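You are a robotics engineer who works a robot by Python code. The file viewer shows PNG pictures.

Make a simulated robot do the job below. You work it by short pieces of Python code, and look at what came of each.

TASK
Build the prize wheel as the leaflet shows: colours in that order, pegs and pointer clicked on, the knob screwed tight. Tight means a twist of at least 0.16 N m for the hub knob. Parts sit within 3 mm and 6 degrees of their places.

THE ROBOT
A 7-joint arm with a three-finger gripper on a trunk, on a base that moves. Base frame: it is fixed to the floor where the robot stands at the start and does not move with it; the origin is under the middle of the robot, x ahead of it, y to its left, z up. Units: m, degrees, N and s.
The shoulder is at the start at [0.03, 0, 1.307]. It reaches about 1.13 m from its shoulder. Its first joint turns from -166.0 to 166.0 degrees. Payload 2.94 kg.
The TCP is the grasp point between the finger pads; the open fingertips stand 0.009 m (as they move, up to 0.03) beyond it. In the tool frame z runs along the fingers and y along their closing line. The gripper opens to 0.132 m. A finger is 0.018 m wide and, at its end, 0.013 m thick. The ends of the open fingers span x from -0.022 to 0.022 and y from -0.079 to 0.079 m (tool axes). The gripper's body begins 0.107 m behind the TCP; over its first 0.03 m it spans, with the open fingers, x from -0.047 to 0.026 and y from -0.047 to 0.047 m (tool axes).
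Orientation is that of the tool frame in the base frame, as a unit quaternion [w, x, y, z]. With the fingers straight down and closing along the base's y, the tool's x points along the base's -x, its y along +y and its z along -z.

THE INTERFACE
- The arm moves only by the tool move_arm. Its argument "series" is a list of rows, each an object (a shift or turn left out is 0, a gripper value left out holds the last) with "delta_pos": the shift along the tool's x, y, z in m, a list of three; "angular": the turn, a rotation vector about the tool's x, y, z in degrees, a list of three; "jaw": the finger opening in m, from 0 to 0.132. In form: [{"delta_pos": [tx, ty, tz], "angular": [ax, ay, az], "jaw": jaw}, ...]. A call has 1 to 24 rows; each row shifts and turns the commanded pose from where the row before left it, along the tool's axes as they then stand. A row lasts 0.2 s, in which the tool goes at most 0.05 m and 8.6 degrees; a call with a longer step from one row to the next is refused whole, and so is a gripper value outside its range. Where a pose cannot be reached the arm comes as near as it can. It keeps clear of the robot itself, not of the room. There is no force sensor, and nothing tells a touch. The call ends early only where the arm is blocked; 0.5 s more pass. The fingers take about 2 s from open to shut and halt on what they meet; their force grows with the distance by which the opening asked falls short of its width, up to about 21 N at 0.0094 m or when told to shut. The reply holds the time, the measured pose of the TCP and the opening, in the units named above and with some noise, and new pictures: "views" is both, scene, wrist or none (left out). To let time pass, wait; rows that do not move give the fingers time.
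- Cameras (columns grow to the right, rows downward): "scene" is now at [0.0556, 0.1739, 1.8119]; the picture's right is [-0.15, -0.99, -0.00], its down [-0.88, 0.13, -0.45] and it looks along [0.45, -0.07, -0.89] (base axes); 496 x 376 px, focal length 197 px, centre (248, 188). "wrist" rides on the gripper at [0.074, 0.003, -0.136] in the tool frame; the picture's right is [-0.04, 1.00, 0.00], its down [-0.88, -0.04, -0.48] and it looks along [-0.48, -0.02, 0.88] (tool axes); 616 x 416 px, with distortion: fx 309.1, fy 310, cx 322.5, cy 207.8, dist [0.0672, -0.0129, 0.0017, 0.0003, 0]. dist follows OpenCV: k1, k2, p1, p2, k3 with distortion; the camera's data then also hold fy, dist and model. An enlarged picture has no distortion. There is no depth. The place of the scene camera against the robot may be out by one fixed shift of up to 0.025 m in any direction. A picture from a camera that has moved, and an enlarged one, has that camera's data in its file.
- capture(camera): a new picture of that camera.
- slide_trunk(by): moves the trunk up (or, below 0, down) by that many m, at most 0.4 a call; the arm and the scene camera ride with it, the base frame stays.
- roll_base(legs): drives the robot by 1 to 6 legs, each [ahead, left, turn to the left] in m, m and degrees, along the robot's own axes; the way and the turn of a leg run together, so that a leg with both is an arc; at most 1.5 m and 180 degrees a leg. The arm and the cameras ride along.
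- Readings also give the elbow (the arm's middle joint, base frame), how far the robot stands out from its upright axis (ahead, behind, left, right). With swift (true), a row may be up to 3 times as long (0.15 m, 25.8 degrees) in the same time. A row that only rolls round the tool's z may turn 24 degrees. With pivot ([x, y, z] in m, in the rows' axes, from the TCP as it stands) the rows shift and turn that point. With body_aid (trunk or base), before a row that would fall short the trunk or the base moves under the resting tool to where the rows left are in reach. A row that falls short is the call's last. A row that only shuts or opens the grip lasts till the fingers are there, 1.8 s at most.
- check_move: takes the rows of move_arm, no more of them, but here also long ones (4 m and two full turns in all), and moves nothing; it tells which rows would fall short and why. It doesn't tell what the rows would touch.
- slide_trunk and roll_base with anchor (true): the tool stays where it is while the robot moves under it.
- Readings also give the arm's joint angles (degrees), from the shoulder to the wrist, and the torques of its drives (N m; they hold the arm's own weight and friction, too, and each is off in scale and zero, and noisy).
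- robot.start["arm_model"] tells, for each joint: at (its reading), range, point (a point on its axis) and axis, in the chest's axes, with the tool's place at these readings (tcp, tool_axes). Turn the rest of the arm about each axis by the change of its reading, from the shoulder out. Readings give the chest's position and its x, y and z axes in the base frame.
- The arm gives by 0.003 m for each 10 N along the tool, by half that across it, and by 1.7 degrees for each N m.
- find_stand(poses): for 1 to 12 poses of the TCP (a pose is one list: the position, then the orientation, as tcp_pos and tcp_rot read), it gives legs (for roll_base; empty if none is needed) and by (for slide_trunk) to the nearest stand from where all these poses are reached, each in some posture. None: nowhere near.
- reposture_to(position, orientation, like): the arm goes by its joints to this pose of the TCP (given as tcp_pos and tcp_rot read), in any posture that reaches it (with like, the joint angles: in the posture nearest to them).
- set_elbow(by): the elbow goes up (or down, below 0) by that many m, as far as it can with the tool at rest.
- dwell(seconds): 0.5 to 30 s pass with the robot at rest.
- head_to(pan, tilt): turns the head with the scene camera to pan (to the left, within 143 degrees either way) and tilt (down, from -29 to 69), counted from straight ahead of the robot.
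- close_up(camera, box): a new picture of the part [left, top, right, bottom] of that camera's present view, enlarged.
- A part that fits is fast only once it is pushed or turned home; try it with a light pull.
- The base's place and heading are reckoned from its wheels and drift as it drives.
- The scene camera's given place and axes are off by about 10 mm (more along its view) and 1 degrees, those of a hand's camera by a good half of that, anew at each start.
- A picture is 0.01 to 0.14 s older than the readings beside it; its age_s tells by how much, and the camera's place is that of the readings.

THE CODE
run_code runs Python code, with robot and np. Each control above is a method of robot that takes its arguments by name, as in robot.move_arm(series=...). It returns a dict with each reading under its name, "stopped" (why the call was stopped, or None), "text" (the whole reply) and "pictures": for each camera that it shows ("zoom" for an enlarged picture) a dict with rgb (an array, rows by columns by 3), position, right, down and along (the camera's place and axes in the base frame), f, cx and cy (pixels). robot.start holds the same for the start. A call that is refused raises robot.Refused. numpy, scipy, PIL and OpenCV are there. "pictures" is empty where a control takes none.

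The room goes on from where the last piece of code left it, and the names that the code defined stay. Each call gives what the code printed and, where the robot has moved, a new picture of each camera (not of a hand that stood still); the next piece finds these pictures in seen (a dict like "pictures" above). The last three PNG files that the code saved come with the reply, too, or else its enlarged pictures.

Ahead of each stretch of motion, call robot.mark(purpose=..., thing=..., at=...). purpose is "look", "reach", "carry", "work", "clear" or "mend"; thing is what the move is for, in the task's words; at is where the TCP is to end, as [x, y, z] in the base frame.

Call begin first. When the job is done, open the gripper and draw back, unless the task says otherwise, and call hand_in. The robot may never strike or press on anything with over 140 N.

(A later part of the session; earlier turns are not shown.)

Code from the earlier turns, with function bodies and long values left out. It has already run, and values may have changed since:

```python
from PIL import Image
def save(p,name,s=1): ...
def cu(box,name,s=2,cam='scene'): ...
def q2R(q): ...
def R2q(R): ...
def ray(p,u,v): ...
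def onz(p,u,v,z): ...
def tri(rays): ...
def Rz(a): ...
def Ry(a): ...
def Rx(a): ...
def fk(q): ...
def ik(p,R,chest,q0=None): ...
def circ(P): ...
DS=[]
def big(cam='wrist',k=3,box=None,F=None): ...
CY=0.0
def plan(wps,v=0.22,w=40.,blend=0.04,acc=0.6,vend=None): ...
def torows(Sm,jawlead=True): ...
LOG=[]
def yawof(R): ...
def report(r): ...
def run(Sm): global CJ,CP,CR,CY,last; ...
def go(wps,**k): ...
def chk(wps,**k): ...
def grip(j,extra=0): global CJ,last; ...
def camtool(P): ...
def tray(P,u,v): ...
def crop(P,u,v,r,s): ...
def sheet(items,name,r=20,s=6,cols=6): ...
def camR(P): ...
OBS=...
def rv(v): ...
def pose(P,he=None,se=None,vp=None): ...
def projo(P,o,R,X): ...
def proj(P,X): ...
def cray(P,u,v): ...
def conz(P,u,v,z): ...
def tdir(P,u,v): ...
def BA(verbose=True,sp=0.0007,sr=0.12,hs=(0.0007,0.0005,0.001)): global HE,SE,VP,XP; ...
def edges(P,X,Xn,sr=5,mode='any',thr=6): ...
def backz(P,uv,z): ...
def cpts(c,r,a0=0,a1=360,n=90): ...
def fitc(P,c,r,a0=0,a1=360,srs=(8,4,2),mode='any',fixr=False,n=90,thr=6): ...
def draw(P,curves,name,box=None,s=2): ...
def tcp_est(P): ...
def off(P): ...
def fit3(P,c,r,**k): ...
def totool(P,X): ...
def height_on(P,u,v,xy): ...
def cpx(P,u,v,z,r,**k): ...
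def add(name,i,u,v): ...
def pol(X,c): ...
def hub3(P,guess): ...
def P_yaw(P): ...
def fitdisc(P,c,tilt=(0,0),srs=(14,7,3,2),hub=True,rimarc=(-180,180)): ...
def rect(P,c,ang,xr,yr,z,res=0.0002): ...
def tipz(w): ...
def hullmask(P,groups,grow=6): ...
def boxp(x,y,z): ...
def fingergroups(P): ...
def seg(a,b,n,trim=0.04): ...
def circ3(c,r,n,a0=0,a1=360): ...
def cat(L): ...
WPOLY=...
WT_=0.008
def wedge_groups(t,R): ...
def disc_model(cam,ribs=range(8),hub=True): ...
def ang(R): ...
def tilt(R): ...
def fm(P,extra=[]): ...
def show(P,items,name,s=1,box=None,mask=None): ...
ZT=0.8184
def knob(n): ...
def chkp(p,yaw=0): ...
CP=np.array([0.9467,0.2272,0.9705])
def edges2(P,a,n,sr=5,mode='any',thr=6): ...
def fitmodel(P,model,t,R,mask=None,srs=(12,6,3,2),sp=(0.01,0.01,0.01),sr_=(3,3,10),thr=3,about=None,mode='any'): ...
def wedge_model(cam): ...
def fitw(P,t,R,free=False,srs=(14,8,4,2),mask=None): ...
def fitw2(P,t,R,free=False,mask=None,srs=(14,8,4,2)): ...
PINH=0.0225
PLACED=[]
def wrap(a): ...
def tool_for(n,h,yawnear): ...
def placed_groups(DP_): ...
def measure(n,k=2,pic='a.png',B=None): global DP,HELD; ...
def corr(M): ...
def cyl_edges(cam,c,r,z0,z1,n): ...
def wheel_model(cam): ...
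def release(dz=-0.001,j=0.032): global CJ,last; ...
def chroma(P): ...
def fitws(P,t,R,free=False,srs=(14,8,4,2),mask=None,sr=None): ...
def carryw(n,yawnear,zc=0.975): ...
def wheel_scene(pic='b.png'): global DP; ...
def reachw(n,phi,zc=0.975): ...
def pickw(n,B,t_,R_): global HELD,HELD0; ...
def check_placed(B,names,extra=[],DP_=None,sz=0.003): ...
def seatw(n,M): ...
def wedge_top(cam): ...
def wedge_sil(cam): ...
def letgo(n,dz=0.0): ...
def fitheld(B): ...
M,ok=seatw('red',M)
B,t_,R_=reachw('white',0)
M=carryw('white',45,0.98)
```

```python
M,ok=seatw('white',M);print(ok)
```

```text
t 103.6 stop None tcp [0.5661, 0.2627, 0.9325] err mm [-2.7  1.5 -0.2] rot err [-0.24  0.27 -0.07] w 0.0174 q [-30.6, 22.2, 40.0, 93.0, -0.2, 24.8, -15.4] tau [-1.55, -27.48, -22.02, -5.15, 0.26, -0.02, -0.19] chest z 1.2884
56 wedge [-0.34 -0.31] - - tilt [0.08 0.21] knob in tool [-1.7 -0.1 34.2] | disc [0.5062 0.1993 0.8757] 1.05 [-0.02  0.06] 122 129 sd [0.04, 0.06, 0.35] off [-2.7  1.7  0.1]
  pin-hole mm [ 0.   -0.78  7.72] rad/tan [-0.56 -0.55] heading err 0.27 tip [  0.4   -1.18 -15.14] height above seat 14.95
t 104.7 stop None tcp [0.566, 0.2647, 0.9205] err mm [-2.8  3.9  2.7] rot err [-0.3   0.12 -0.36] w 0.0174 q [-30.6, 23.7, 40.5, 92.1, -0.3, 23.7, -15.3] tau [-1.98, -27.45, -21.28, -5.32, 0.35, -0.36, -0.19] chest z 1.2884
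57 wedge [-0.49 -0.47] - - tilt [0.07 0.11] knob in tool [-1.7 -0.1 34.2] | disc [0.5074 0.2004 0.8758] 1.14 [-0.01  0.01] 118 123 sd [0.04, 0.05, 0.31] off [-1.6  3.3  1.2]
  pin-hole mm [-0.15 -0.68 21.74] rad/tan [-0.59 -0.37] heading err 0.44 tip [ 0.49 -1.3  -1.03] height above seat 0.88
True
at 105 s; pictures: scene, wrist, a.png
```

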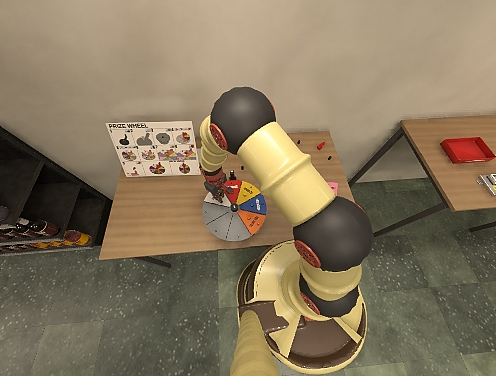

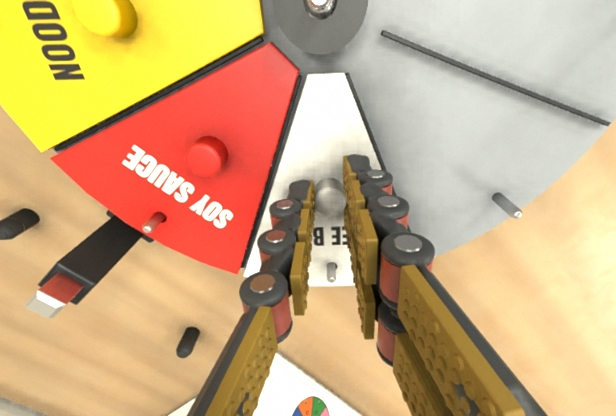

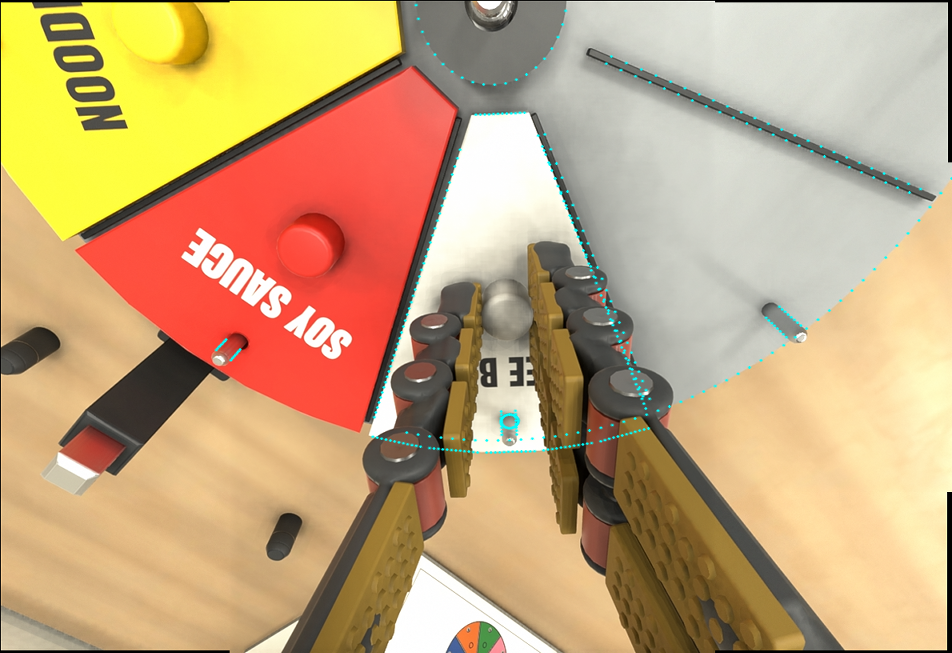

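```python
def letgo(n,M):
    robot.mark(purpose='clear',thing=n+' wedge',at=(CP+[0,0,0.06]).tolist())
    p=CP+[0,0,-float(np.clip(M['h'],0,0.002))];run(np.array([np.r_[p,CY,0.032]]*3));PLACED.append(n)
letgo('white',M)
B,t_,R_=reachw('purple',0,0.98)
wheel_scene()
pickw('purple',B,t_,R_)
M=carryw('purple',90,0.98)
```

```text
t 106.1 stop None tcp [0.567, 0.264, 0.9175] err mm [-1.8  3.2  0.6] rot err [ 0.17  0.2  -0.25] w 0.0318 q [-30.4, 23.8, 40.6, 92.2, 0.7, 23.2, -16.4] tau [-1.74, -27.49, -21.28, -4.61, 0.19, 0.1, -0.15] chest z 1.2884
t 109.1 stop None tcp [0.5612, -0.0446, 0.892] err mm [-3.6  2.9  1. ] rot err [-0.01  0.34 -0.23] w 0.0358 q [5.7, 19.6, 46.3, 99.5, 0.1, 14.7, -8.0] tau [-2.82, -24.82, -19.16, -2.83, 0.1, -0.08, -0.18] chest z 1.2872
hover [ 0.5614 -0.0447  0.826 ] 2.29 {'of': 77, 'inl': 77, 'med': 0.06, 'sd': [0.04, 0.07, 0.22, 0.17, 0.18, 0.1], 'hole err mm': [-0.02, -0.02]} knob in tool [ 0.7 -0.6 65.1]
scene wheel [0.5067 0.1996 0.876 ] 1.32 [0.2  0.14] 248 305
t 110.6 stop None tcp [0.5599, -0.0439, 0.8599] err mm [-4.1  4.3  1.8] rot err [-0.12  0.34 -0.23] w 0.0295 q [5.7, 23.4, 47.7, 97.1, -0.4, 12.0, -7.4] tau [-2.22, -25.09, -18.9, -2.14, 0.15, 0.06, -0.15] chest z 1.2872
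t 111.8 stop None tcp [0.5595, -0.0437, 0.8597] err mm [-4.5  4.5  1.6] rot err [-0.23 -0.12 -0.11] w 0.0169 q [5.7, 23.2, 47.9, 97.4, -0.8, 11.3, -7.0] tau [-2.0, -24.97, -18.58, -2.53, 0.23, 0.1, -0.21] chest z 1.2872
held purple [ 0.5615 -0.0426  0.8253] 1.23 [-0.15 -0.23] {'of': 60, 'inl': 60, 'med': 0.09, 'sd': [0.03, 0.05, 0.19, 0.26, 0.15, 0.07], 'hole err mm': [0.13, -0.04]} knob in tool [-1.4105  0.0633 33.2307]
t 115.6 stop None tcp [0.5027, 0.2877, 0.9434] err mm [-2.4  3.6  1. ] rot err [-0.16 -0.   -0.14] w 0.0169 q [-37.0, 16.9, 42.2, 98.8, -0.3, 21.9, -54.6] tau [-2.44, -24.68, -21.06, -4.57, 0.11, 0.07, -0.11] chest z 1.2871
61 wedge [-0.01  0.08] - - tilt [0.38 0.03] knob in tool [-1.4  0.1 33.2] | disc [0.5065 0.2005 0.8762] 1.35 [-0.09 -0.04] 127 142 sd [0.06, 0.03, 0.36] off [-2.8  3.3  0.5]
  pin-hole mm [ 2.06  0.07 -2.81] rad/tan [ 0.02 -2.05] heading err 0.19 tip [  2.48   0.1  -25.43] height above seat 25.37
at 116 s; pictures: scene, wrist, b.png, a.png
```

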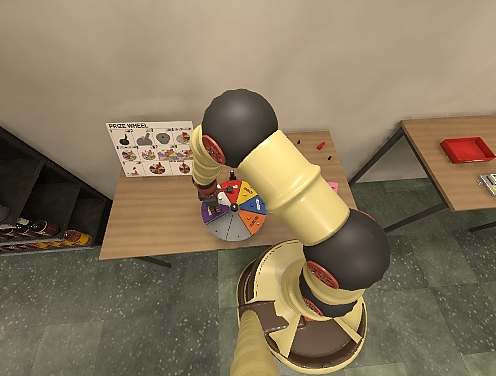

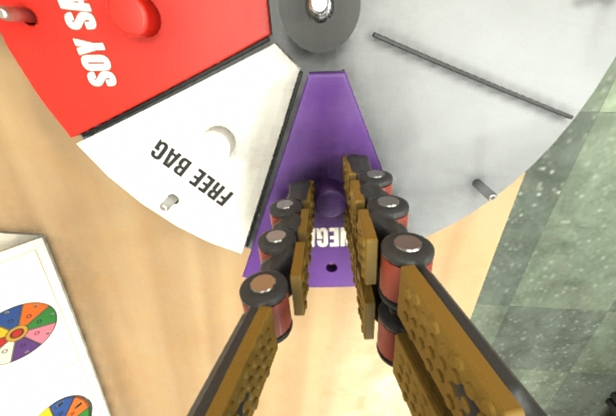

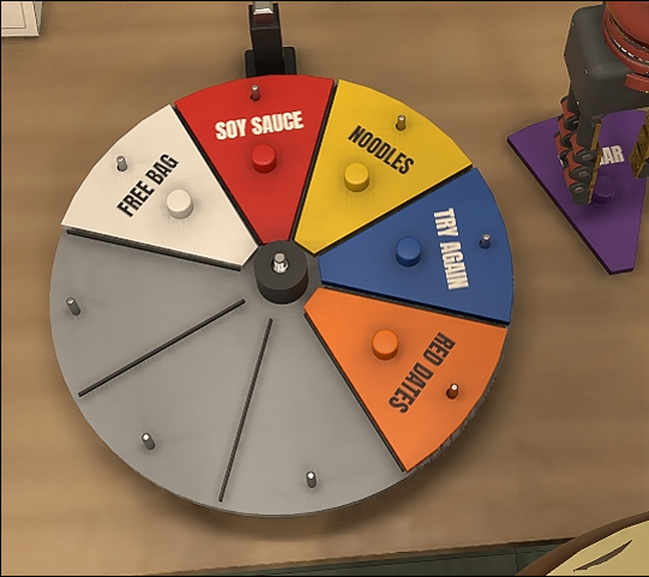

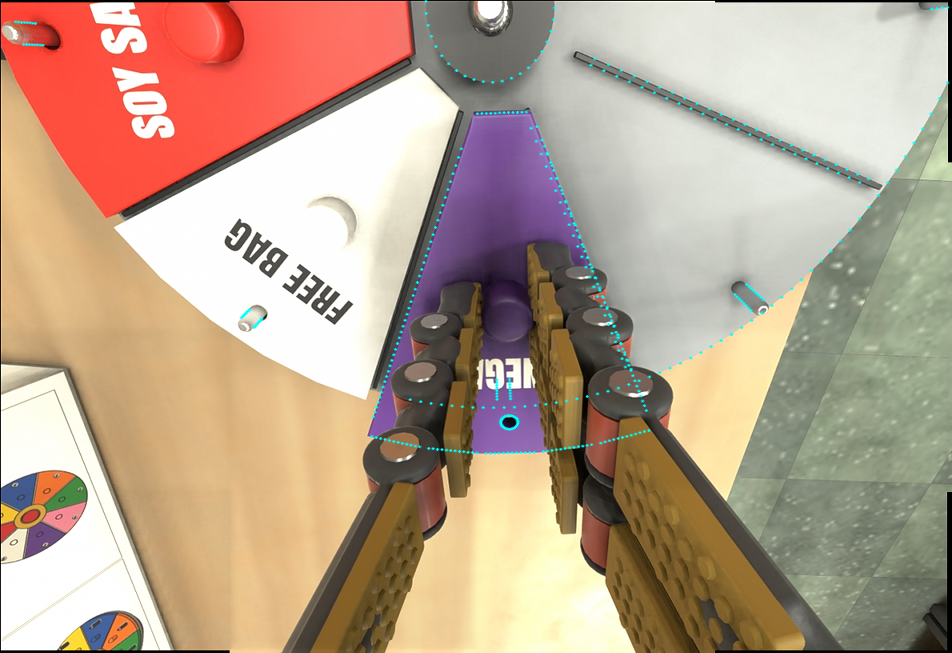

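```python
M,ok=seatw('purple',M);print(ok)
```

```text
t 116.6 stop None tcp [0.5065, 0.2876, 0.9333] err mm [-0.8  3.5  1.2] rot err [-0.08  0.08 -0.41] w 0.0169 q [-36.7, 18.2, 42.5, 97.8, -0.3, 21.3, -54.8] tau [-1.76, -26.05, -20.35, -4.1, 0.11, -0.03, -0.14] chest z 1.2871
62 wedge [-0.07  0.05] - - tilt [ 0.47 -0.03] knob in tool [-1.4  0.1 33.2] | disc [0.5064 0.2002 0.8759] 0.76 [ 0.08 -0.12] 129 141 sd [0.05, 0.03, 0.31] off [-1.3  3.   0.9]
  pin-hole mm [-0.3   0.05  6.97] rad/tan [0.07 0.3 ] heading err -0.34 tip [ -1.     0.09 -15.7 ] height above seat 15.61
t 117.6 stop None tcp [0.504, 0.2865, 0.9174] err mm [-3.   2.3  0.9] rot err [-0.16 -0.   -0.17] w 0.0169 q [-36.9, 19.9, 43.2, 96.9, -0.6, 19.8, -54.3] tau [-2.71, -23.84, -19.14, -3.6, 0.3, -0.1, -0.18] chest z 1.2872
63 wedge [-0.07  0.05] - - tilt [0.32 0.12] knob in tool [-1.4  0.1 33.2] | disc [0.5073 0.2014 0.8765] 0.95 [-0.02  0.19] 116 128 sd [0.05, 0.03, 0.27] off [-1.6  4.3  0.9]
  pin-hole mm [ 0.49  0.05 22.48] rad/tan [-0.03 -0.5 ] heading err -0.02 tip [ 0.46 -0.02  0.14] height above seat -0.06
True
at 118 s; pictures: scene, wrist, a.png
```

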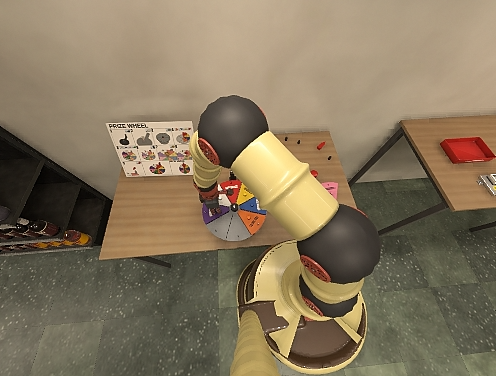

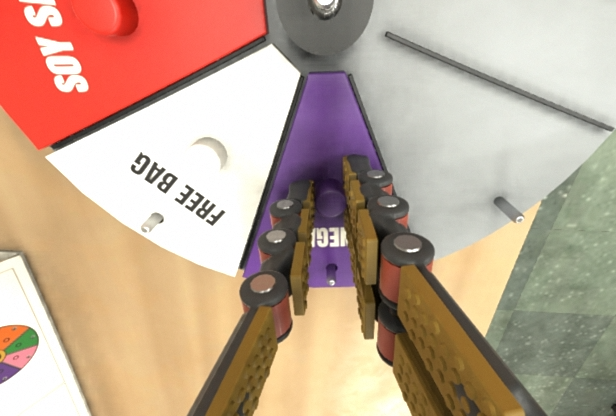

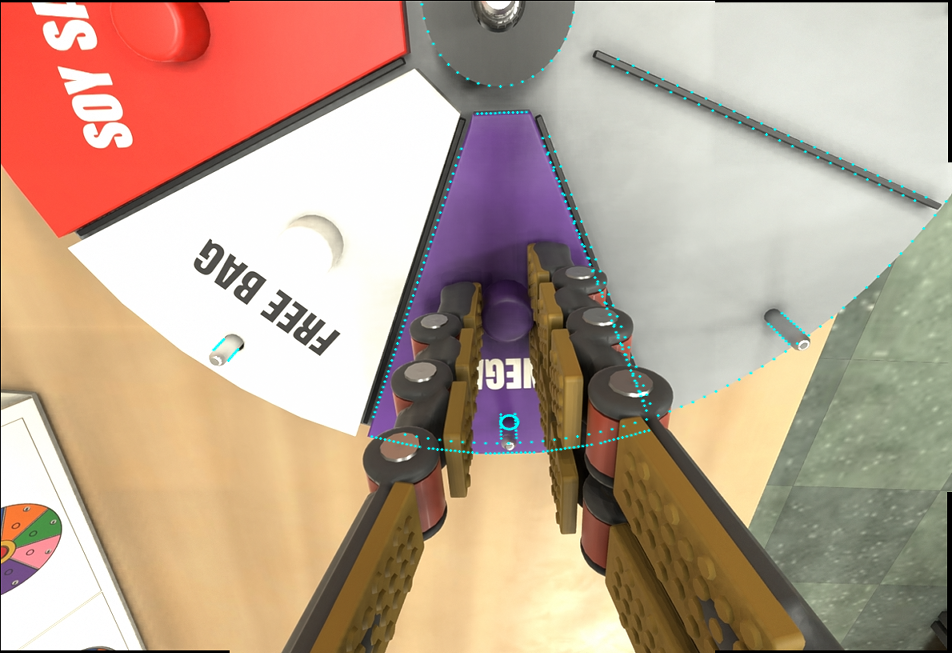

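```python
def carryw(n,yawnear,zc=0.98):
    p,yaw=tool_for(n,PINH+0.005,yawnear);OFF=np.array([-0.002,0.003,0.001])
    robot.mark(purpose='carry',thing=n+' wedge onto the disc',at=(p-[0,0,PINH+0.005]).tolist())
    dy=yaw-CY;u=(p-CP)[:2];u/=np.linalg.norm(u)
    wps=[(CP+[0,0,0.04],CY,None),(np.r_[CP[:2]+0.02*u,zc],CY+np.sign(dy)*min(18,abs(dy)*0.15),None),(np.r_[p[:2],zc]-OFF,yaw-np.sign(dy)*min(3,abs(dy)*.03),None),(p-OFF,yaw,None)]
    go(wps,blend=0.03,vend=0.35,w=42,v=0.235)
    return measure(n)
letgo('purple',M)
B,t_,R_=reachw('pink',0,0.98)
wheel_scene(None)
pickw('pink',B,t_,R_)
M=carryw('pink',135)
```

```text
t 118.7 stop None tcp [0.5044, 0.2867, 0.9156] err mm [-2.6  2.5 -0.9] rot err [-0.08  0.08 -0.17] w 0.0315 q [-36.9, 20.0, 43.3, 96.8, -0.6, 19.7, -54.3] tau [-1.99, -25.38, -19.91, -3.65, 0.23, 0.13, -0.18] chest z 1.2871
t 123.9 stop None tcp [0.5414, -0.3341, 0.893] err mm [-2.9  2.1  2. ] rot err [ 0.12  0.11 -0.24] w 0.0355 q [38.5, 28.3, 40.8, 87.4, 0.0, 23.3, -36.1] tau [-2.12, -29.6, -21.0, -4.53, 0.18, -0.02, -0.23] chest z 1.287
hover [ 0.5409 -0.3332  0.8265] -2.2 {'of': 76, 'inl': 76, 'med': 0.11, 'sd': [0.04, 0.07, 0.22, 0.17, 0.18, 0.1], 'hole err mm': [-0.21, 0.2]} knob in tool [ 0.7  0.1 65.2]
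scene wheel [0.5068 0.1997 0.8764] 2.35 [0.2 0.1] 167 232
t 125.1 stop None tcp [0.5408, -0.3336, 0.8578] err mm [-2.7  2.5 -0.2] rot err [ 0.12  0.23 -0.12] w 0.0306 q [38.5, 32.1, 41.7, 85.2, 0.0, 21.0, -36.2] tau [-2.29, -29.86, -20.82, -3.89, 0.21, -0.05, -0.16] chest z 1.287
t 126.0 stop None tcp [0.5408, -0.333, 0.8574] err mm [-2.7  3.1 -0.6] rot err [ 0.23  0.22 -0.12] w 0.017 q [38.5, 32.1, 41.7, 85.1, 0.0, 21.2, -36.2] tau [-1.94, -29.46, -21.21, -4.16, 0.2, 0.04, -0.18] chest z 1.287
held pink [ 0.5412 -0.3327  0.8272] -1.88 [0.26 0.07] {'of': 59, 'inl': 59, 'med': 0.06, 'sd': [0.03, 0.05, 0.18, 0.26, 0.15, 0.07], 'hole err mm': [-0.24, 0.09]} knob in tool [-0.3583  0.0821 30.8164]
t 131.5 stop None tcp [0.4405, 0.2581, 0.9424] err mm [-2.9  2.3  1.1] rot err [ 0.11 -0.04  0.  ] w 0.017 q [-38.8, 10.3, 46.2, 107.1, 0.2, 16.3, -98.2] tau [-2.48, -22.2, -19.43, -3.11, 0.14, 0.1, -0.19] chest z 1.2864
67 wedge [ 0.08 -0.34] - - tilt [-0.02 -0.16] knob in tool [-0.4  0.1 30.8] | disc [0.5068 0.2003 0.8766] 2.39 [ 0.13 -0.  ] 71 85 sd [0.08, 0.05, 0.52] off [-2.   2.2  1.3]
  pin-hole mm [ 0.8   1.82 -4.58] rad/tan [ 0.64 -1.88] heading err 0.02 tip [  0.77   1.85 -27.08] height above seat 27.08
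at 132 s; pictures: scene, wrist, a.png
```

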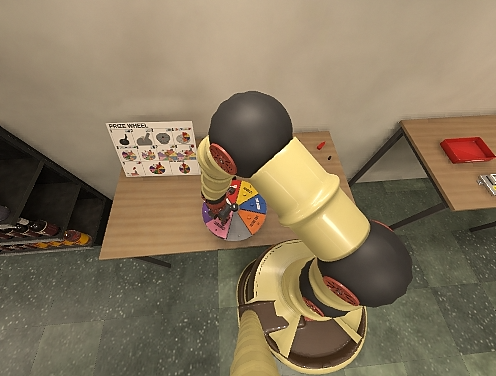

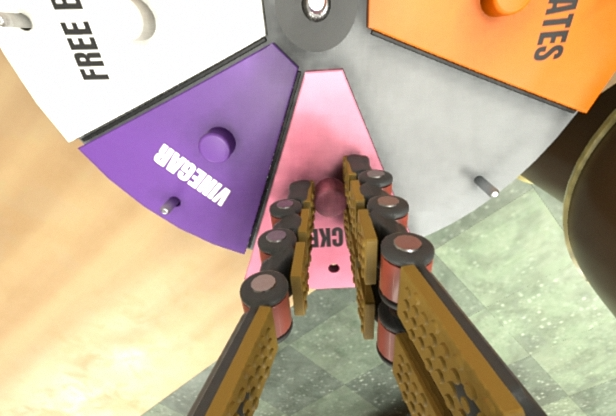

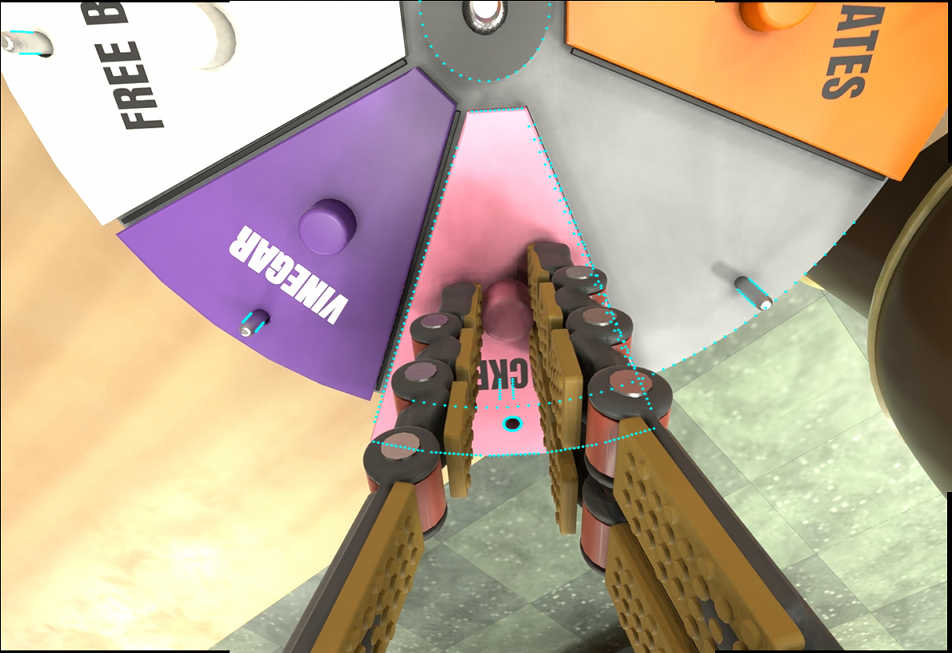

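```python
M,ok=seatw('pink',M);print(ok)
```

```text
t 132.7 stop None tcp [0.4392, 0.26, 0.9308] err mm [-5.   2.3  1.6] rot err [-0.11  0.04 -0.06] w 0.017 q [-39.2, 11.7, 46.8, 106.1, -0.3, 15.3, -97.3] tau [-3.49, -21.52, -19.04, -3.09, 0.36, 0.07, -0.19] chest z 1.2864
68 wedge [-0.26 -0.04] - - tilt [-0.13 -0.15] knob in tool [-0.4  0.1 30.8] | disc [0.5058 0.2014 0.8752] 2.39 [ 0.1  -0.05] 70 76 sd [0.09, 0.05, 0.53] off [-3.8  3.3  0.9]
  pin-hole mm [ 0.7  -0.07  6.61] rad/tan [-0.56 -0.42] heading err 0.06 tip [  0.74   0.03 -16.09] height above seat 15.98
t 133.7 stop None tcp [0.4403, 0.2609, 0.9165] err mm [-4.3  3.2  3.2] rot err [-0.11  0.04 -0.06] w 0.017 q [-39.0, 13.5, 47.5, 104.8, 0.0, 14.0, -97.8] tau [-1.47, -21.57, -18.68, -2.76, 0.02, -0.08, -0.06] chest z 1.2864
69 wedge [ 0.34 -0.51] - - tilt [-0.05 -0.14] knob in tool [-0.4  0.1 30.8] | disc [0.5056 0.2011 0.8764] 2.22 [ 0.06 -0.02] 72 76 sd [0.08, 0.05, 0.43] off [-3.2  3.7  3.1]
  pin-hole mm [-0.2  -0.48 21.46] rad/tan [-0.16  0.5 ] heading err -0.04 tip [-0.28 -0.54 -1.06] height above seat 1.05
True
at 134 s; pictures: scene, wrist, a.png
```

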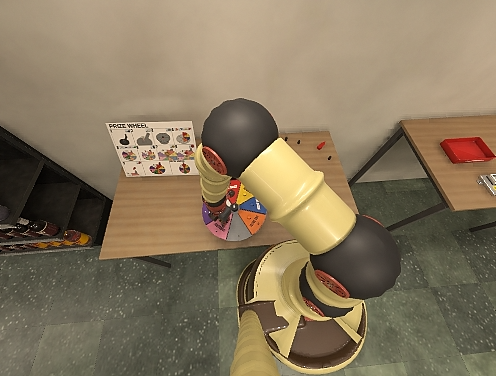

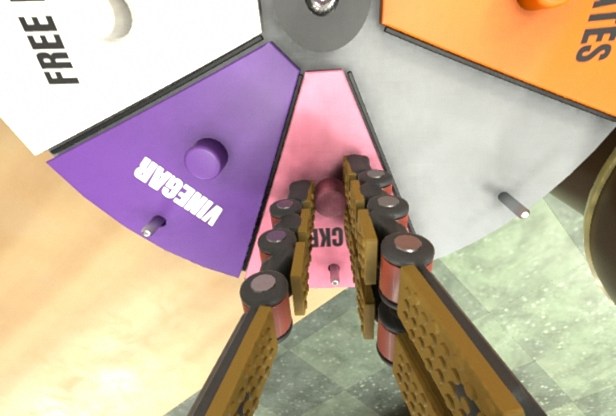

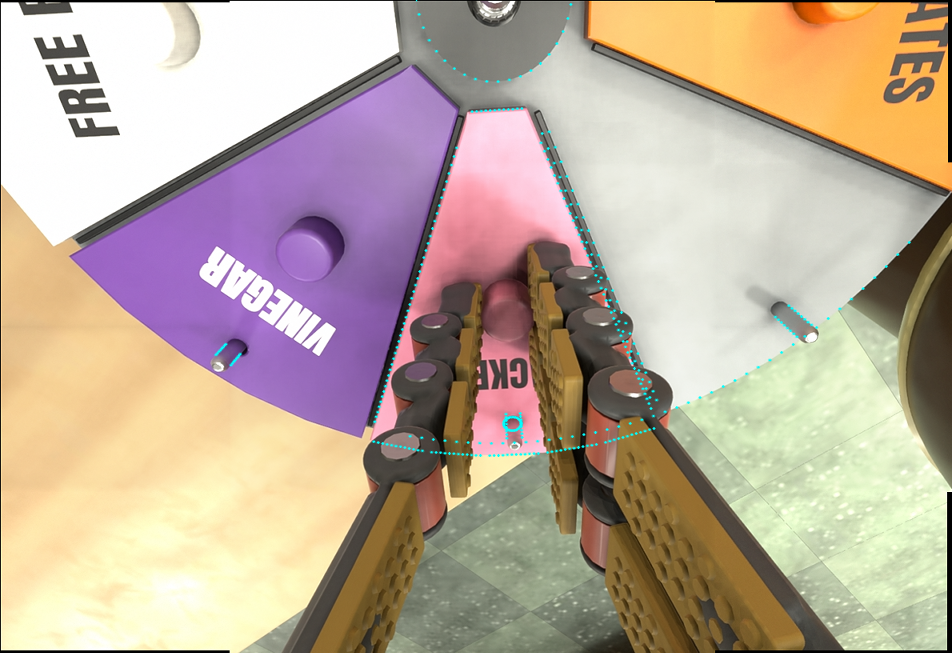

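```python
letgo('pink',M)
B,t_,R_=reachw('green',-90,0.98)
wheel_scene()
pickw('green',B,t_,R_)
n='green';p,yaw=tool_for(n,PINH+0.005,-90);OFF=np.array([-0.002,0.002,0.001]);print(p,yaw)
robot.mark(purpose='carry',thing=n+' wedge onto the disc',at=(p-[0,0,PINH+0.005]).tolist())
u=(p-CP)[:2];u/=np.linalg.norm(u)
wps=[(CP+[0,0,0.035],CY,None),(np.r_[CP[:2]+0.02*u,0.98],CY-28,None),(np.r_[p[:2],0.98]-OFF,yaw+3,None),(p-OFF,yaw,None)]
Sm=plan(wps,blend=0.03,vend=0.5,acc=0.9,w=42.8,v=0.24);print(len(Sm),np.abs(np.diff(Sm[:,3])).max())
```

```text
t 135.1 stop None tcp [0.441, 0.2601, 0.9155] err mm [-3.6  2.4  3.3] rot err [-0.26 -0.02 -0.1 ] w 0.0313 q [-39.1, 13.8, 47.5, 104.6, -0.5, 14.0, -97.1] tau [-2.1, -20.36, -16.94, -2.53, 0.13, -0.04, -0.14] chest z 1.2864
t 139.5 stop None tcp [0.552, -0.1806, 0.8908] err mm [-4.9  1.5 -0.2] rot err [0.15 0.49 0.1 ] w 0.035 q [22.7, 21.7, 45.3, 95.9, -0.1, 17.2, -114.5] tau [-1.64, -26.26, -19.62, -3.34, 0.27, -0.06, -0.23] chest z 1.2867
hover [ 0.5531 -0.1785  0.8256] 1.93 {'of': 110, 'inl': 110, 'med': 0.05, 'sd': [0.07, 0.04, 0.1, 0.16, 0.16, 0.05], 'hole err mm': [-0.16, -0.08]} knob in tool [-2.1 -0.9 64.4]
scene wheel [0.5068 0.1997 0.8766] 2.12 [-0.07 -0.1 ] 112 184
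t 141.3 stop None tcp [0.5531, -0.1783, 0.8597] err mm [-4.4  1.7  0.9] rot err [ 0.07  0.41 -0.06] w 0.0305 q [22.4, 25.5, 46.6, 93.5, 0.2, 14.5, -114.4] tau [-2.62, -26.83, -19.38, -2.46, 0.08, -0.02, -0.13] chest z 1.2867
t 142.5 stop None tcp [0.553, -0.1787, 0.86] err mm [-4.5  1.3  1.2] rot err [ 0.07  0.41 -0.06] w 0.0169 q [22.5, 25.5, 46.6, 93.5, 0.1, 14.6, -114.5] tau [-2.22, -26.31, -19.47, -2.61, 0.17, 0.02, -0.15] chest z 1.2867
held green [ 0.554  -0.1778  0.8258] 2.75 [ 0.27 -0.1 ] {'of': 115, 'inl': 115, 'med': 0.07, 'sd': [0.09, 0.03, 0.05, 0.17, 0.18, 0.05], 'hole err mm': [-0.11, -0.02]} knob in tool [ 0.3088 -0.4142 32.23  ]
[0.4182 0.1956 0.9437] -88.9609740285589
24 8.465784587011285
at 143 s; pictures: scene, wrist, b.png, a.png
```

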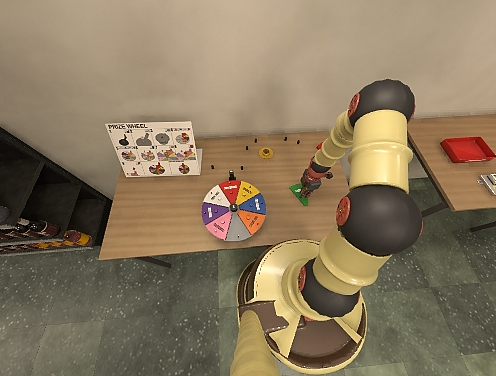

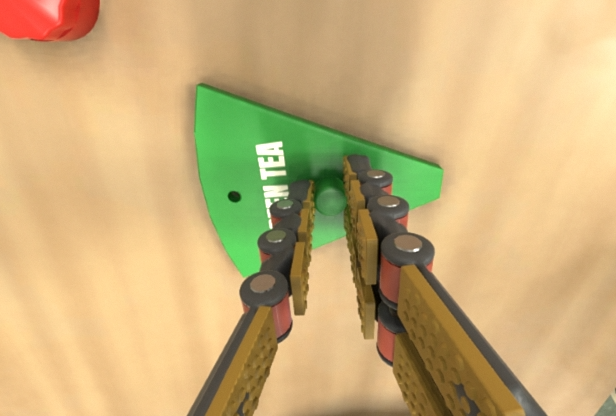

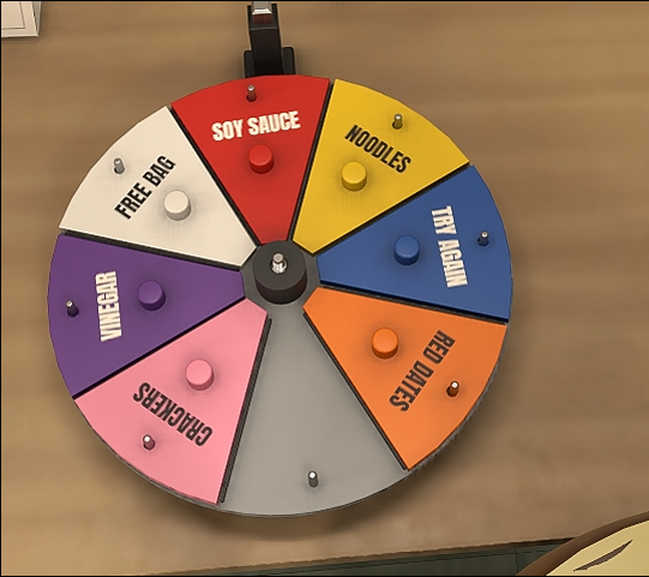

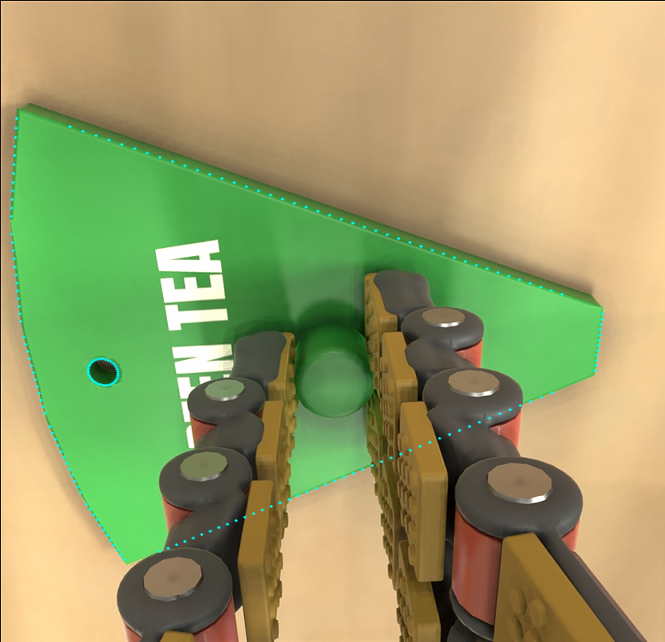

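```python
run(Sm);M=measure('green')
```

```text
t 147.8 stop None tcp [0.4156, 0.1999, 0.9429] err mm [-4.6  6.3  0.2] rot err [-0.08  0.08  0.01] w 0.0169 q [-33.8, 5.1, 48.9, 113.9, 0.3, 12.0, 122.5] tau [-2.09, -18.92, -18.3, -2.55, 0.16, -0.17, -0.18] chest z 1.2869
73 wedge [ 0.07 -0.26] - - tilt [ 0.18 -0.02] knob in tool [ 0.3 -0.4 32.2] | disc [0.5057 0.1993 0.8766] 2.12 [ 0.01 -0.16] 76 88 sd [0.13, 0.13, 0.13] off [-4.5  4.9  0.1]
  pin-hole mm [ 2.3  -2.87 -3.7 ] rad/tan [-2.19  2.96] heading err 0.05 tip [  2.29  -2.7  -25.82] height above seat 26.01
at 148 s; pictures: scene, wrist, a.png
```

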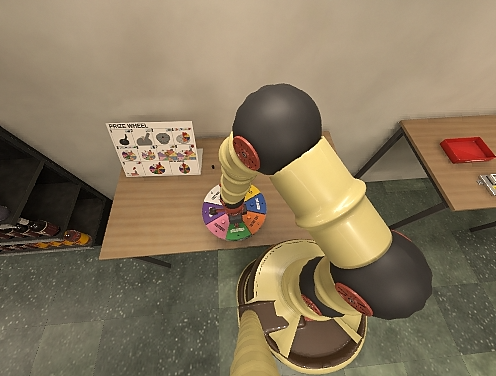

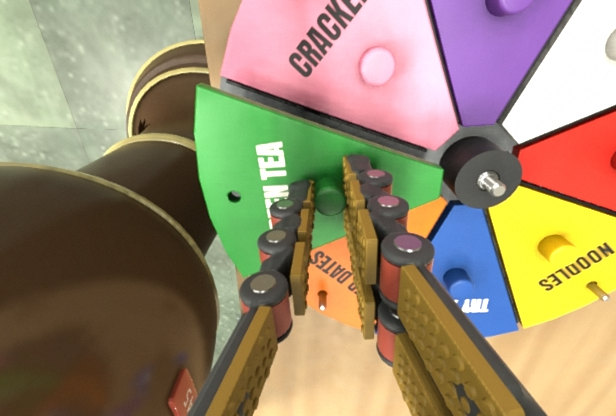

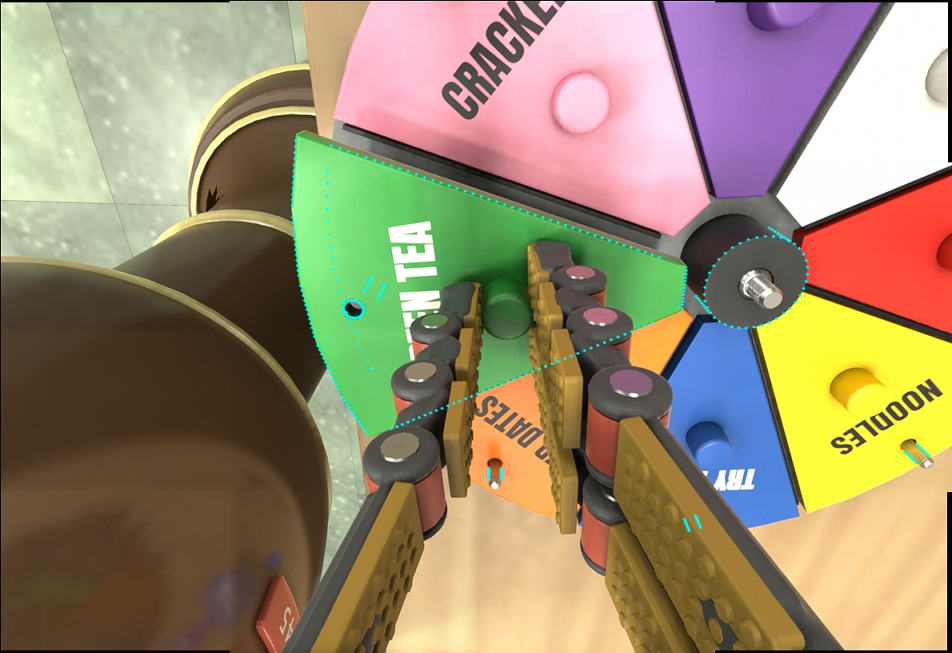

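```python
M,ok=seatw('green',M);print(ok)
```

```text
t 148.9 stop None tcp [0.4185, 0.1955, 0.9311] err mm [-4.   4.7 -0.4] rot err [-0.17  0.32 -0.12] w 0.0169 q [-33.0, 6.7, 49.6, 112.7, 0.8, 11.2, 121.3] tau [-1.82, -19.1, -17.97, -3.13, 0.18, -0.63, -0.13] chest z 1.2869
74 wedge [ 0.19 -0.08] - - tilt [0.52 0.11] knob in tool [ 0.3 -0.4 32.2] | disc [0.5055 0.1994 0.8762] 2.16 [-0.   -0.18] 68 76 sd [0.13, 0.13, 0.14] off [-4.1  4.7 -0.5]
  pin-hole mm [-0.38  0.12  7.43] rad/tan [ 0.37 -0.16] heading err 0.16 tip [ -0.38   0.51 -13.99] height above seat 14.57
t 149.9 stop None tcp [0.4175, 0.1955, 0.9166] err mm [-4.8  4.6 -0.3] rot err [-0.08  0.24 -0.23] w 0.0169 q [-33.1, 8.4, 50.7, 111.6, 0.8, 9.5, 121.4] tau [-1.59, -20.76, -18.12, -2.58, 0.05, -0.55, -0.13] chest z 1.2869
75 wedge [ 0.26 -0.05] - - tilt [0.49 0.  ] knob in tool [ 0.3 -0.4 32.2] | disc [0.5073 0.1987 0.8765] 1.82 [-0.03  0.17] 57 64 sd [0.24, 0.24, 0.28] off [-2.6  5.1  0.5]
  pin-hole mm [ 0.02 -0.11 21.34] rad/tan [-0.03  0.18] heading err -0.12 tip [ 0.05 -0.42 -0.11] height above seat 0.67
True
at 150 s; pictures: scene, wrist, a.png
```

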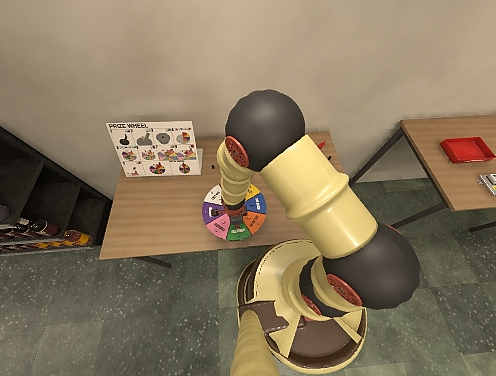

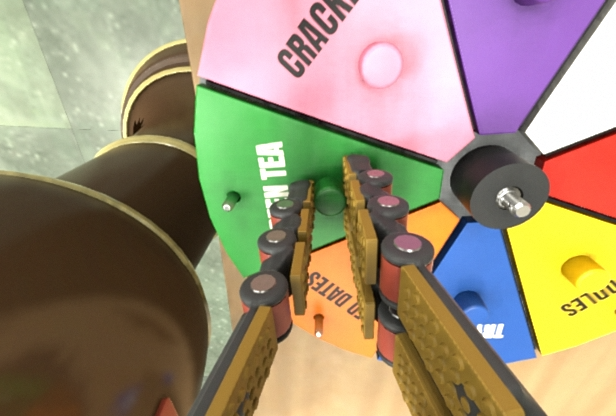

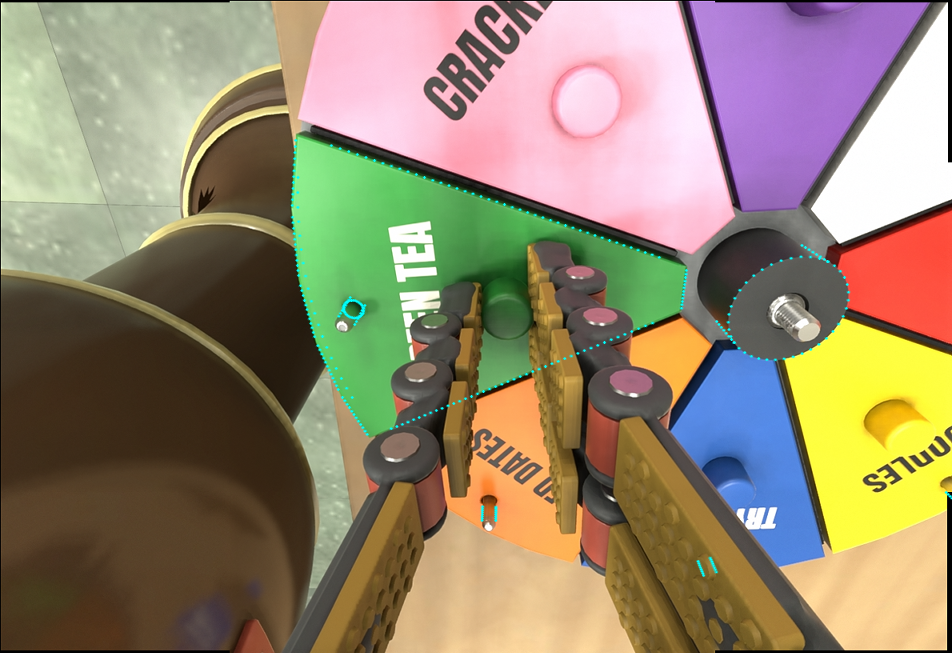

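```python
B=M['B']
for nm,ring_ in[('upper',[(0,272),(100,281),(200,330),(275,415),(310,500)]),('mid',[(143,246),(180,222),(230,213),(288,226)])]:
    for zz in(0.4,0.5,0.6,0.7,0.75,0.8,0.85,0.9):
        Q=np.array([conz(B,u/.8,v/.8,zz) for u,v in ring_]);print(nm,zz,np.linalg.norm(Q[:,:2]-[0.094,0.0],axis=1).round(3),circ(Q))
P=DS[19]
ims=[crop(P,1555,522,60,5),crop(P,302,456,60,5),crop(DS[2],346,520,60,5)]
Image.fromarray(np.hstack(ims)).save('a.png')
S=DS[1]
bl,br=conz(S,200,385,ZT),conz(S,635,371,ZT);print('leaflet bottom',bl,br)
n_=np.cross(br-bl,[0,0,1]);n_/=np.linalg.norm(n_);e_=(br-bl)/np.linalg.norm(br-bl)
for nm,b_,uv in(('TL',bl,(74,70)),('TR',br,(583,57))):
    o,d=cray(S,*uv);print(nm,o+d*((b_-o)@e_)/(d@e_))
```

```text
upper 0.4 [0.379 0.244 0.147 0.243 0.436] (array([-0.2933, -0.3281]), np.float64(0.3586597612793341))
upper 0.5 [0.276 0.163 0.06  0.157 0.325] (array([-0.1825, -0.2347]), np.float64(0.30281262468150694))
upper 0.6 [0.189 0.112 0.036 0.101 0.227] (array([-0.0717, -0.1412]), np.float64(0.24696548808367977))
upper 0.7 [0.149 0.133 0.121 0.123 0.167] (array([ 0.0391, -0.0477]), np.float64(0.19111835148585235))
upper 0.75 [0.16  0.166 0.165 0.157 0.167] (array([ 0.0945, -0.001 ]), np.float64(0.16319478318693886))
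upper 0.8 [0.189 0.205 0.209 0.198 0.188] (array([0.15  , 0.0457]), np.float64(0.13527121488802493))
upper 0.85 [0.229 0.247 0.253 0.243 0.224] (array([0.2054, 0.0924]), np.float64(0.1073476465891108))
upper 0.9 [0.275 0.292 0.298 0.289 0.27 ] (array([0.2608, 0.1392]), np.float64(0.0794240782901978))
mid 0.4 [0.173 0.135 0.104 0.089] (array([ 0.0508, -0.0947]), np.float64(0.1936134434701745))
mid 0.5 [0.126 0.123 0.128 0.139] (array([ 0.108 , -0.0376]), np.float64(0.1634657726356056))
mid 0.6 [0.125 0.149 0.172 0.19 ] (array([0.1652, 0.0195]), np.float64(0.13331810180103587))
mid 0.7 [0.17  0.2   0.225 0.242] (array([0.2225, 0.0767]), np.float64(0.10317043096646682))
mid 0.75 [0.202 0.23  0.253 0.269] (array([0.2511, 0.1052]), np.float64(0.08809659554918194))
mid 0.8 [0.237 0.261 0.281 0.295] (array([0.2797, 0.1338]), np.float64(0.07302276013189841))
mid 0.85 [0.274 0.293 0.31  0.321] (array([0.3083, 0.1623]), np.float64(0.05794892471461583))
mid 0.9 [0.312 0.326 0.339 0.348] (array([0.337 , 0.1909]), np.float64(0.0428750892973329))
leaflet bottom [0.8095 0.7903 0.8184] [0.7655 0.3718 0.8184]
TL [0.9598 0.7745 1.0807]
TR [0.9186 0.3558 1.0771]
at 150 s; pictures: a.png
```

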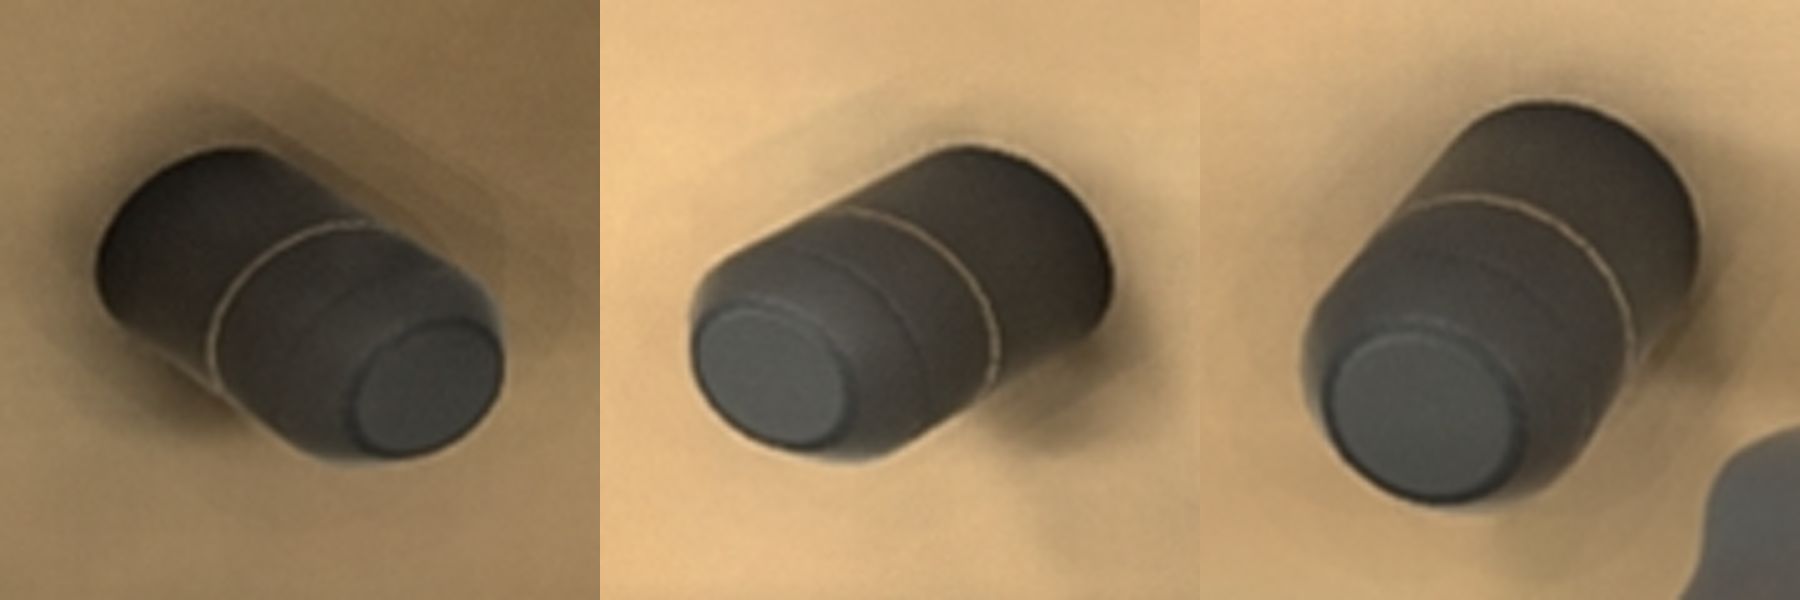

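```python
P=DS[0];Wl=np.array([conz(P,u,v,0) for u,v in[(10,602),(300,604.5),(590,607),(868,610)]]);print(Wl);pw=np.polyfit(Wl[:,1],Wl[:,0],1);print(pw,np.polyval(pw,[-0.478,-0.176,0.015,0.2295,0.44]))
S=DS[8];q_=[l for l in LOG if abs(l[2][0]-0.5519)<1e-4][0][5];p_,R_,J=fk(q_);J=J+[0.098,0,1.3063];print(J,p_+[0.098,0,1.3063])
o,Rc=pose(S)
for nm,X,pp in[('j6 ball',J[5],(935,1128)),('red wrist',J[5]-[0,0,0.06],(953,1112)),('body',J[5]-[0,0,0.13],(950,1135)),('forearm',(J[5]*0.6+J[4]*0.4),(948,1178))]:
    print(nm,proj(S,X)*1.3,(pp[1]-pp[0])/1.3/S['f']*((X-o)@Rc[:,2]))
PG=dict(r=0.007,H=0.0253,rt=0.0043,hc=0.0205,hs=0.015)
def peg_model(cam,g=None,sil=True):
    g=g or PG;az=np.degrees(np.arctan2(cam[1],cam[0]))
    L=[circ3([0,0,0],g['r'],24,az-80,az+80),circ3([0,0,g['H']],g['rt'],14,az+125,az+235)]
    if sil: L+=cyl_edges(cam,[0,0],g['r'],0.002,g['hc']-0.002,10)
    return cat(L)
ims=[]
for P,k in[(DS[2],'peg5'),(DS[2],'peg4'),(DS[7],'peg7'),(DS[11],'peg6'),(DS[19],'peg1'),(DS[19],'peg2')]:
    b=np.r_[XP[k][:2],ZT];o,_=pose(P);az=np.degrees(np.arctan2(*(o-b)[1::-1]))
    c,r_,q=fitc(P,b,0.007,az-88,az+88,srs=(6,3,2),n=40,thr=3)
    top=height_on(P,*OBS[k][P['id']],c[:2]);ct,rt_,q2=fitc(P,top,0.0043,az+120,az+240,srs=(3,2),n=24,thr=3)
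    print(k,P['id'],c,round(r_*1000,2),q,'top',round((top[2]-ZT)*1000,2),(ct-c)[:2].round(4),round(rt_*1000,2))
    u=proj(P,c+[0,0,0.012])[0];ims.append(draw(P,[cpts(c,r_,n=24),cpts(c+[0,0,PG['H']],PG['rt'],n=16),cpts(c+[0,0,PG['hc']],r_,n=24)],None,[u[0]-55,u[1]-55,int(u[0]-55)+110,int(u[1]-55)+110],4))
Image.fromarray(np.vstack([np.hstack(ims[:3]),np.hstack(ims[3:])])).save('a.png')
```

```text
[[ 0.9222 -1.8016  0.    ]
 [ 0.9466 -1.3751  0.    ]
 [ 0.9711 -0.9461  0.    ]
 [ 0.9957 -0.5328  0.    ]]
[0.0579 1.0262] [0.9986 1.016  1.0271 1.0395 1.0517]
[[0.1249 0.0025 1.1294]
 [0.1244 0.0029 1.3074]
 [0.1876 0.031  1.5201]
 [0.3764 0.113  1.6168]
 [0.4562 0.1472 1.5089]
 [0.5506 0.1871 1.2475]
 [0.5509 0.187  1.1775]] [0.5522 0.1868 0.9796]
j6 ball [[1025.429   310.2753]] 0.08639579729920231
red wrist [[1034.1401  383.4504]] 0.07668716000130965
body [[1042.8431  456.5562]] 0.09670853553141742
forearm [[1058.5445  223.7225]] 0.08666681249900823
numpy/_core/fromnumeric.py:3860: RuntimeWarning: Mean of empty slice.
  return _methods._mean(a, axis=axis, dtype=dtype,
numpy/_core/_methods.py:144: RuntimeWarning: invalid value encountered in scalar divide
  ret = ret.dtype.type(ret / rcount)
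peg5 2 [ 0.7692 -0.4022  0.8184] 7.47 (39, 0.01) top 24.65 [ 0.0002 -0.0004] 4.59
peg4 2 [ 0.9138 -0.2489  0.8184] 7.42 (40, 0.009) top 25.22 [0.0007 0.0002] 4.98
peg7 7 [0.7717 0.1267 0.8184] 7.36 (40, 0.008) top 25.67 [ 0.0002 -0.0001] 5.01
peg6 11 [0.8004 0.2956 0.8184] 7.4 (40, 0.012) top 25.72 [-0.0001  0.    ] 5.18
peg1 19 [0.9621 0.0147 0.8184] 7.42 (40, 0.011) top 25.46 [-0. -0.] 5.24
peg2 19 [0.9121 0.0772 0.8184] 7.46 (40, 0.01) top 26.19 [-0.0002  0.0004] 5.32
at 150 s; pictures: a.png
```

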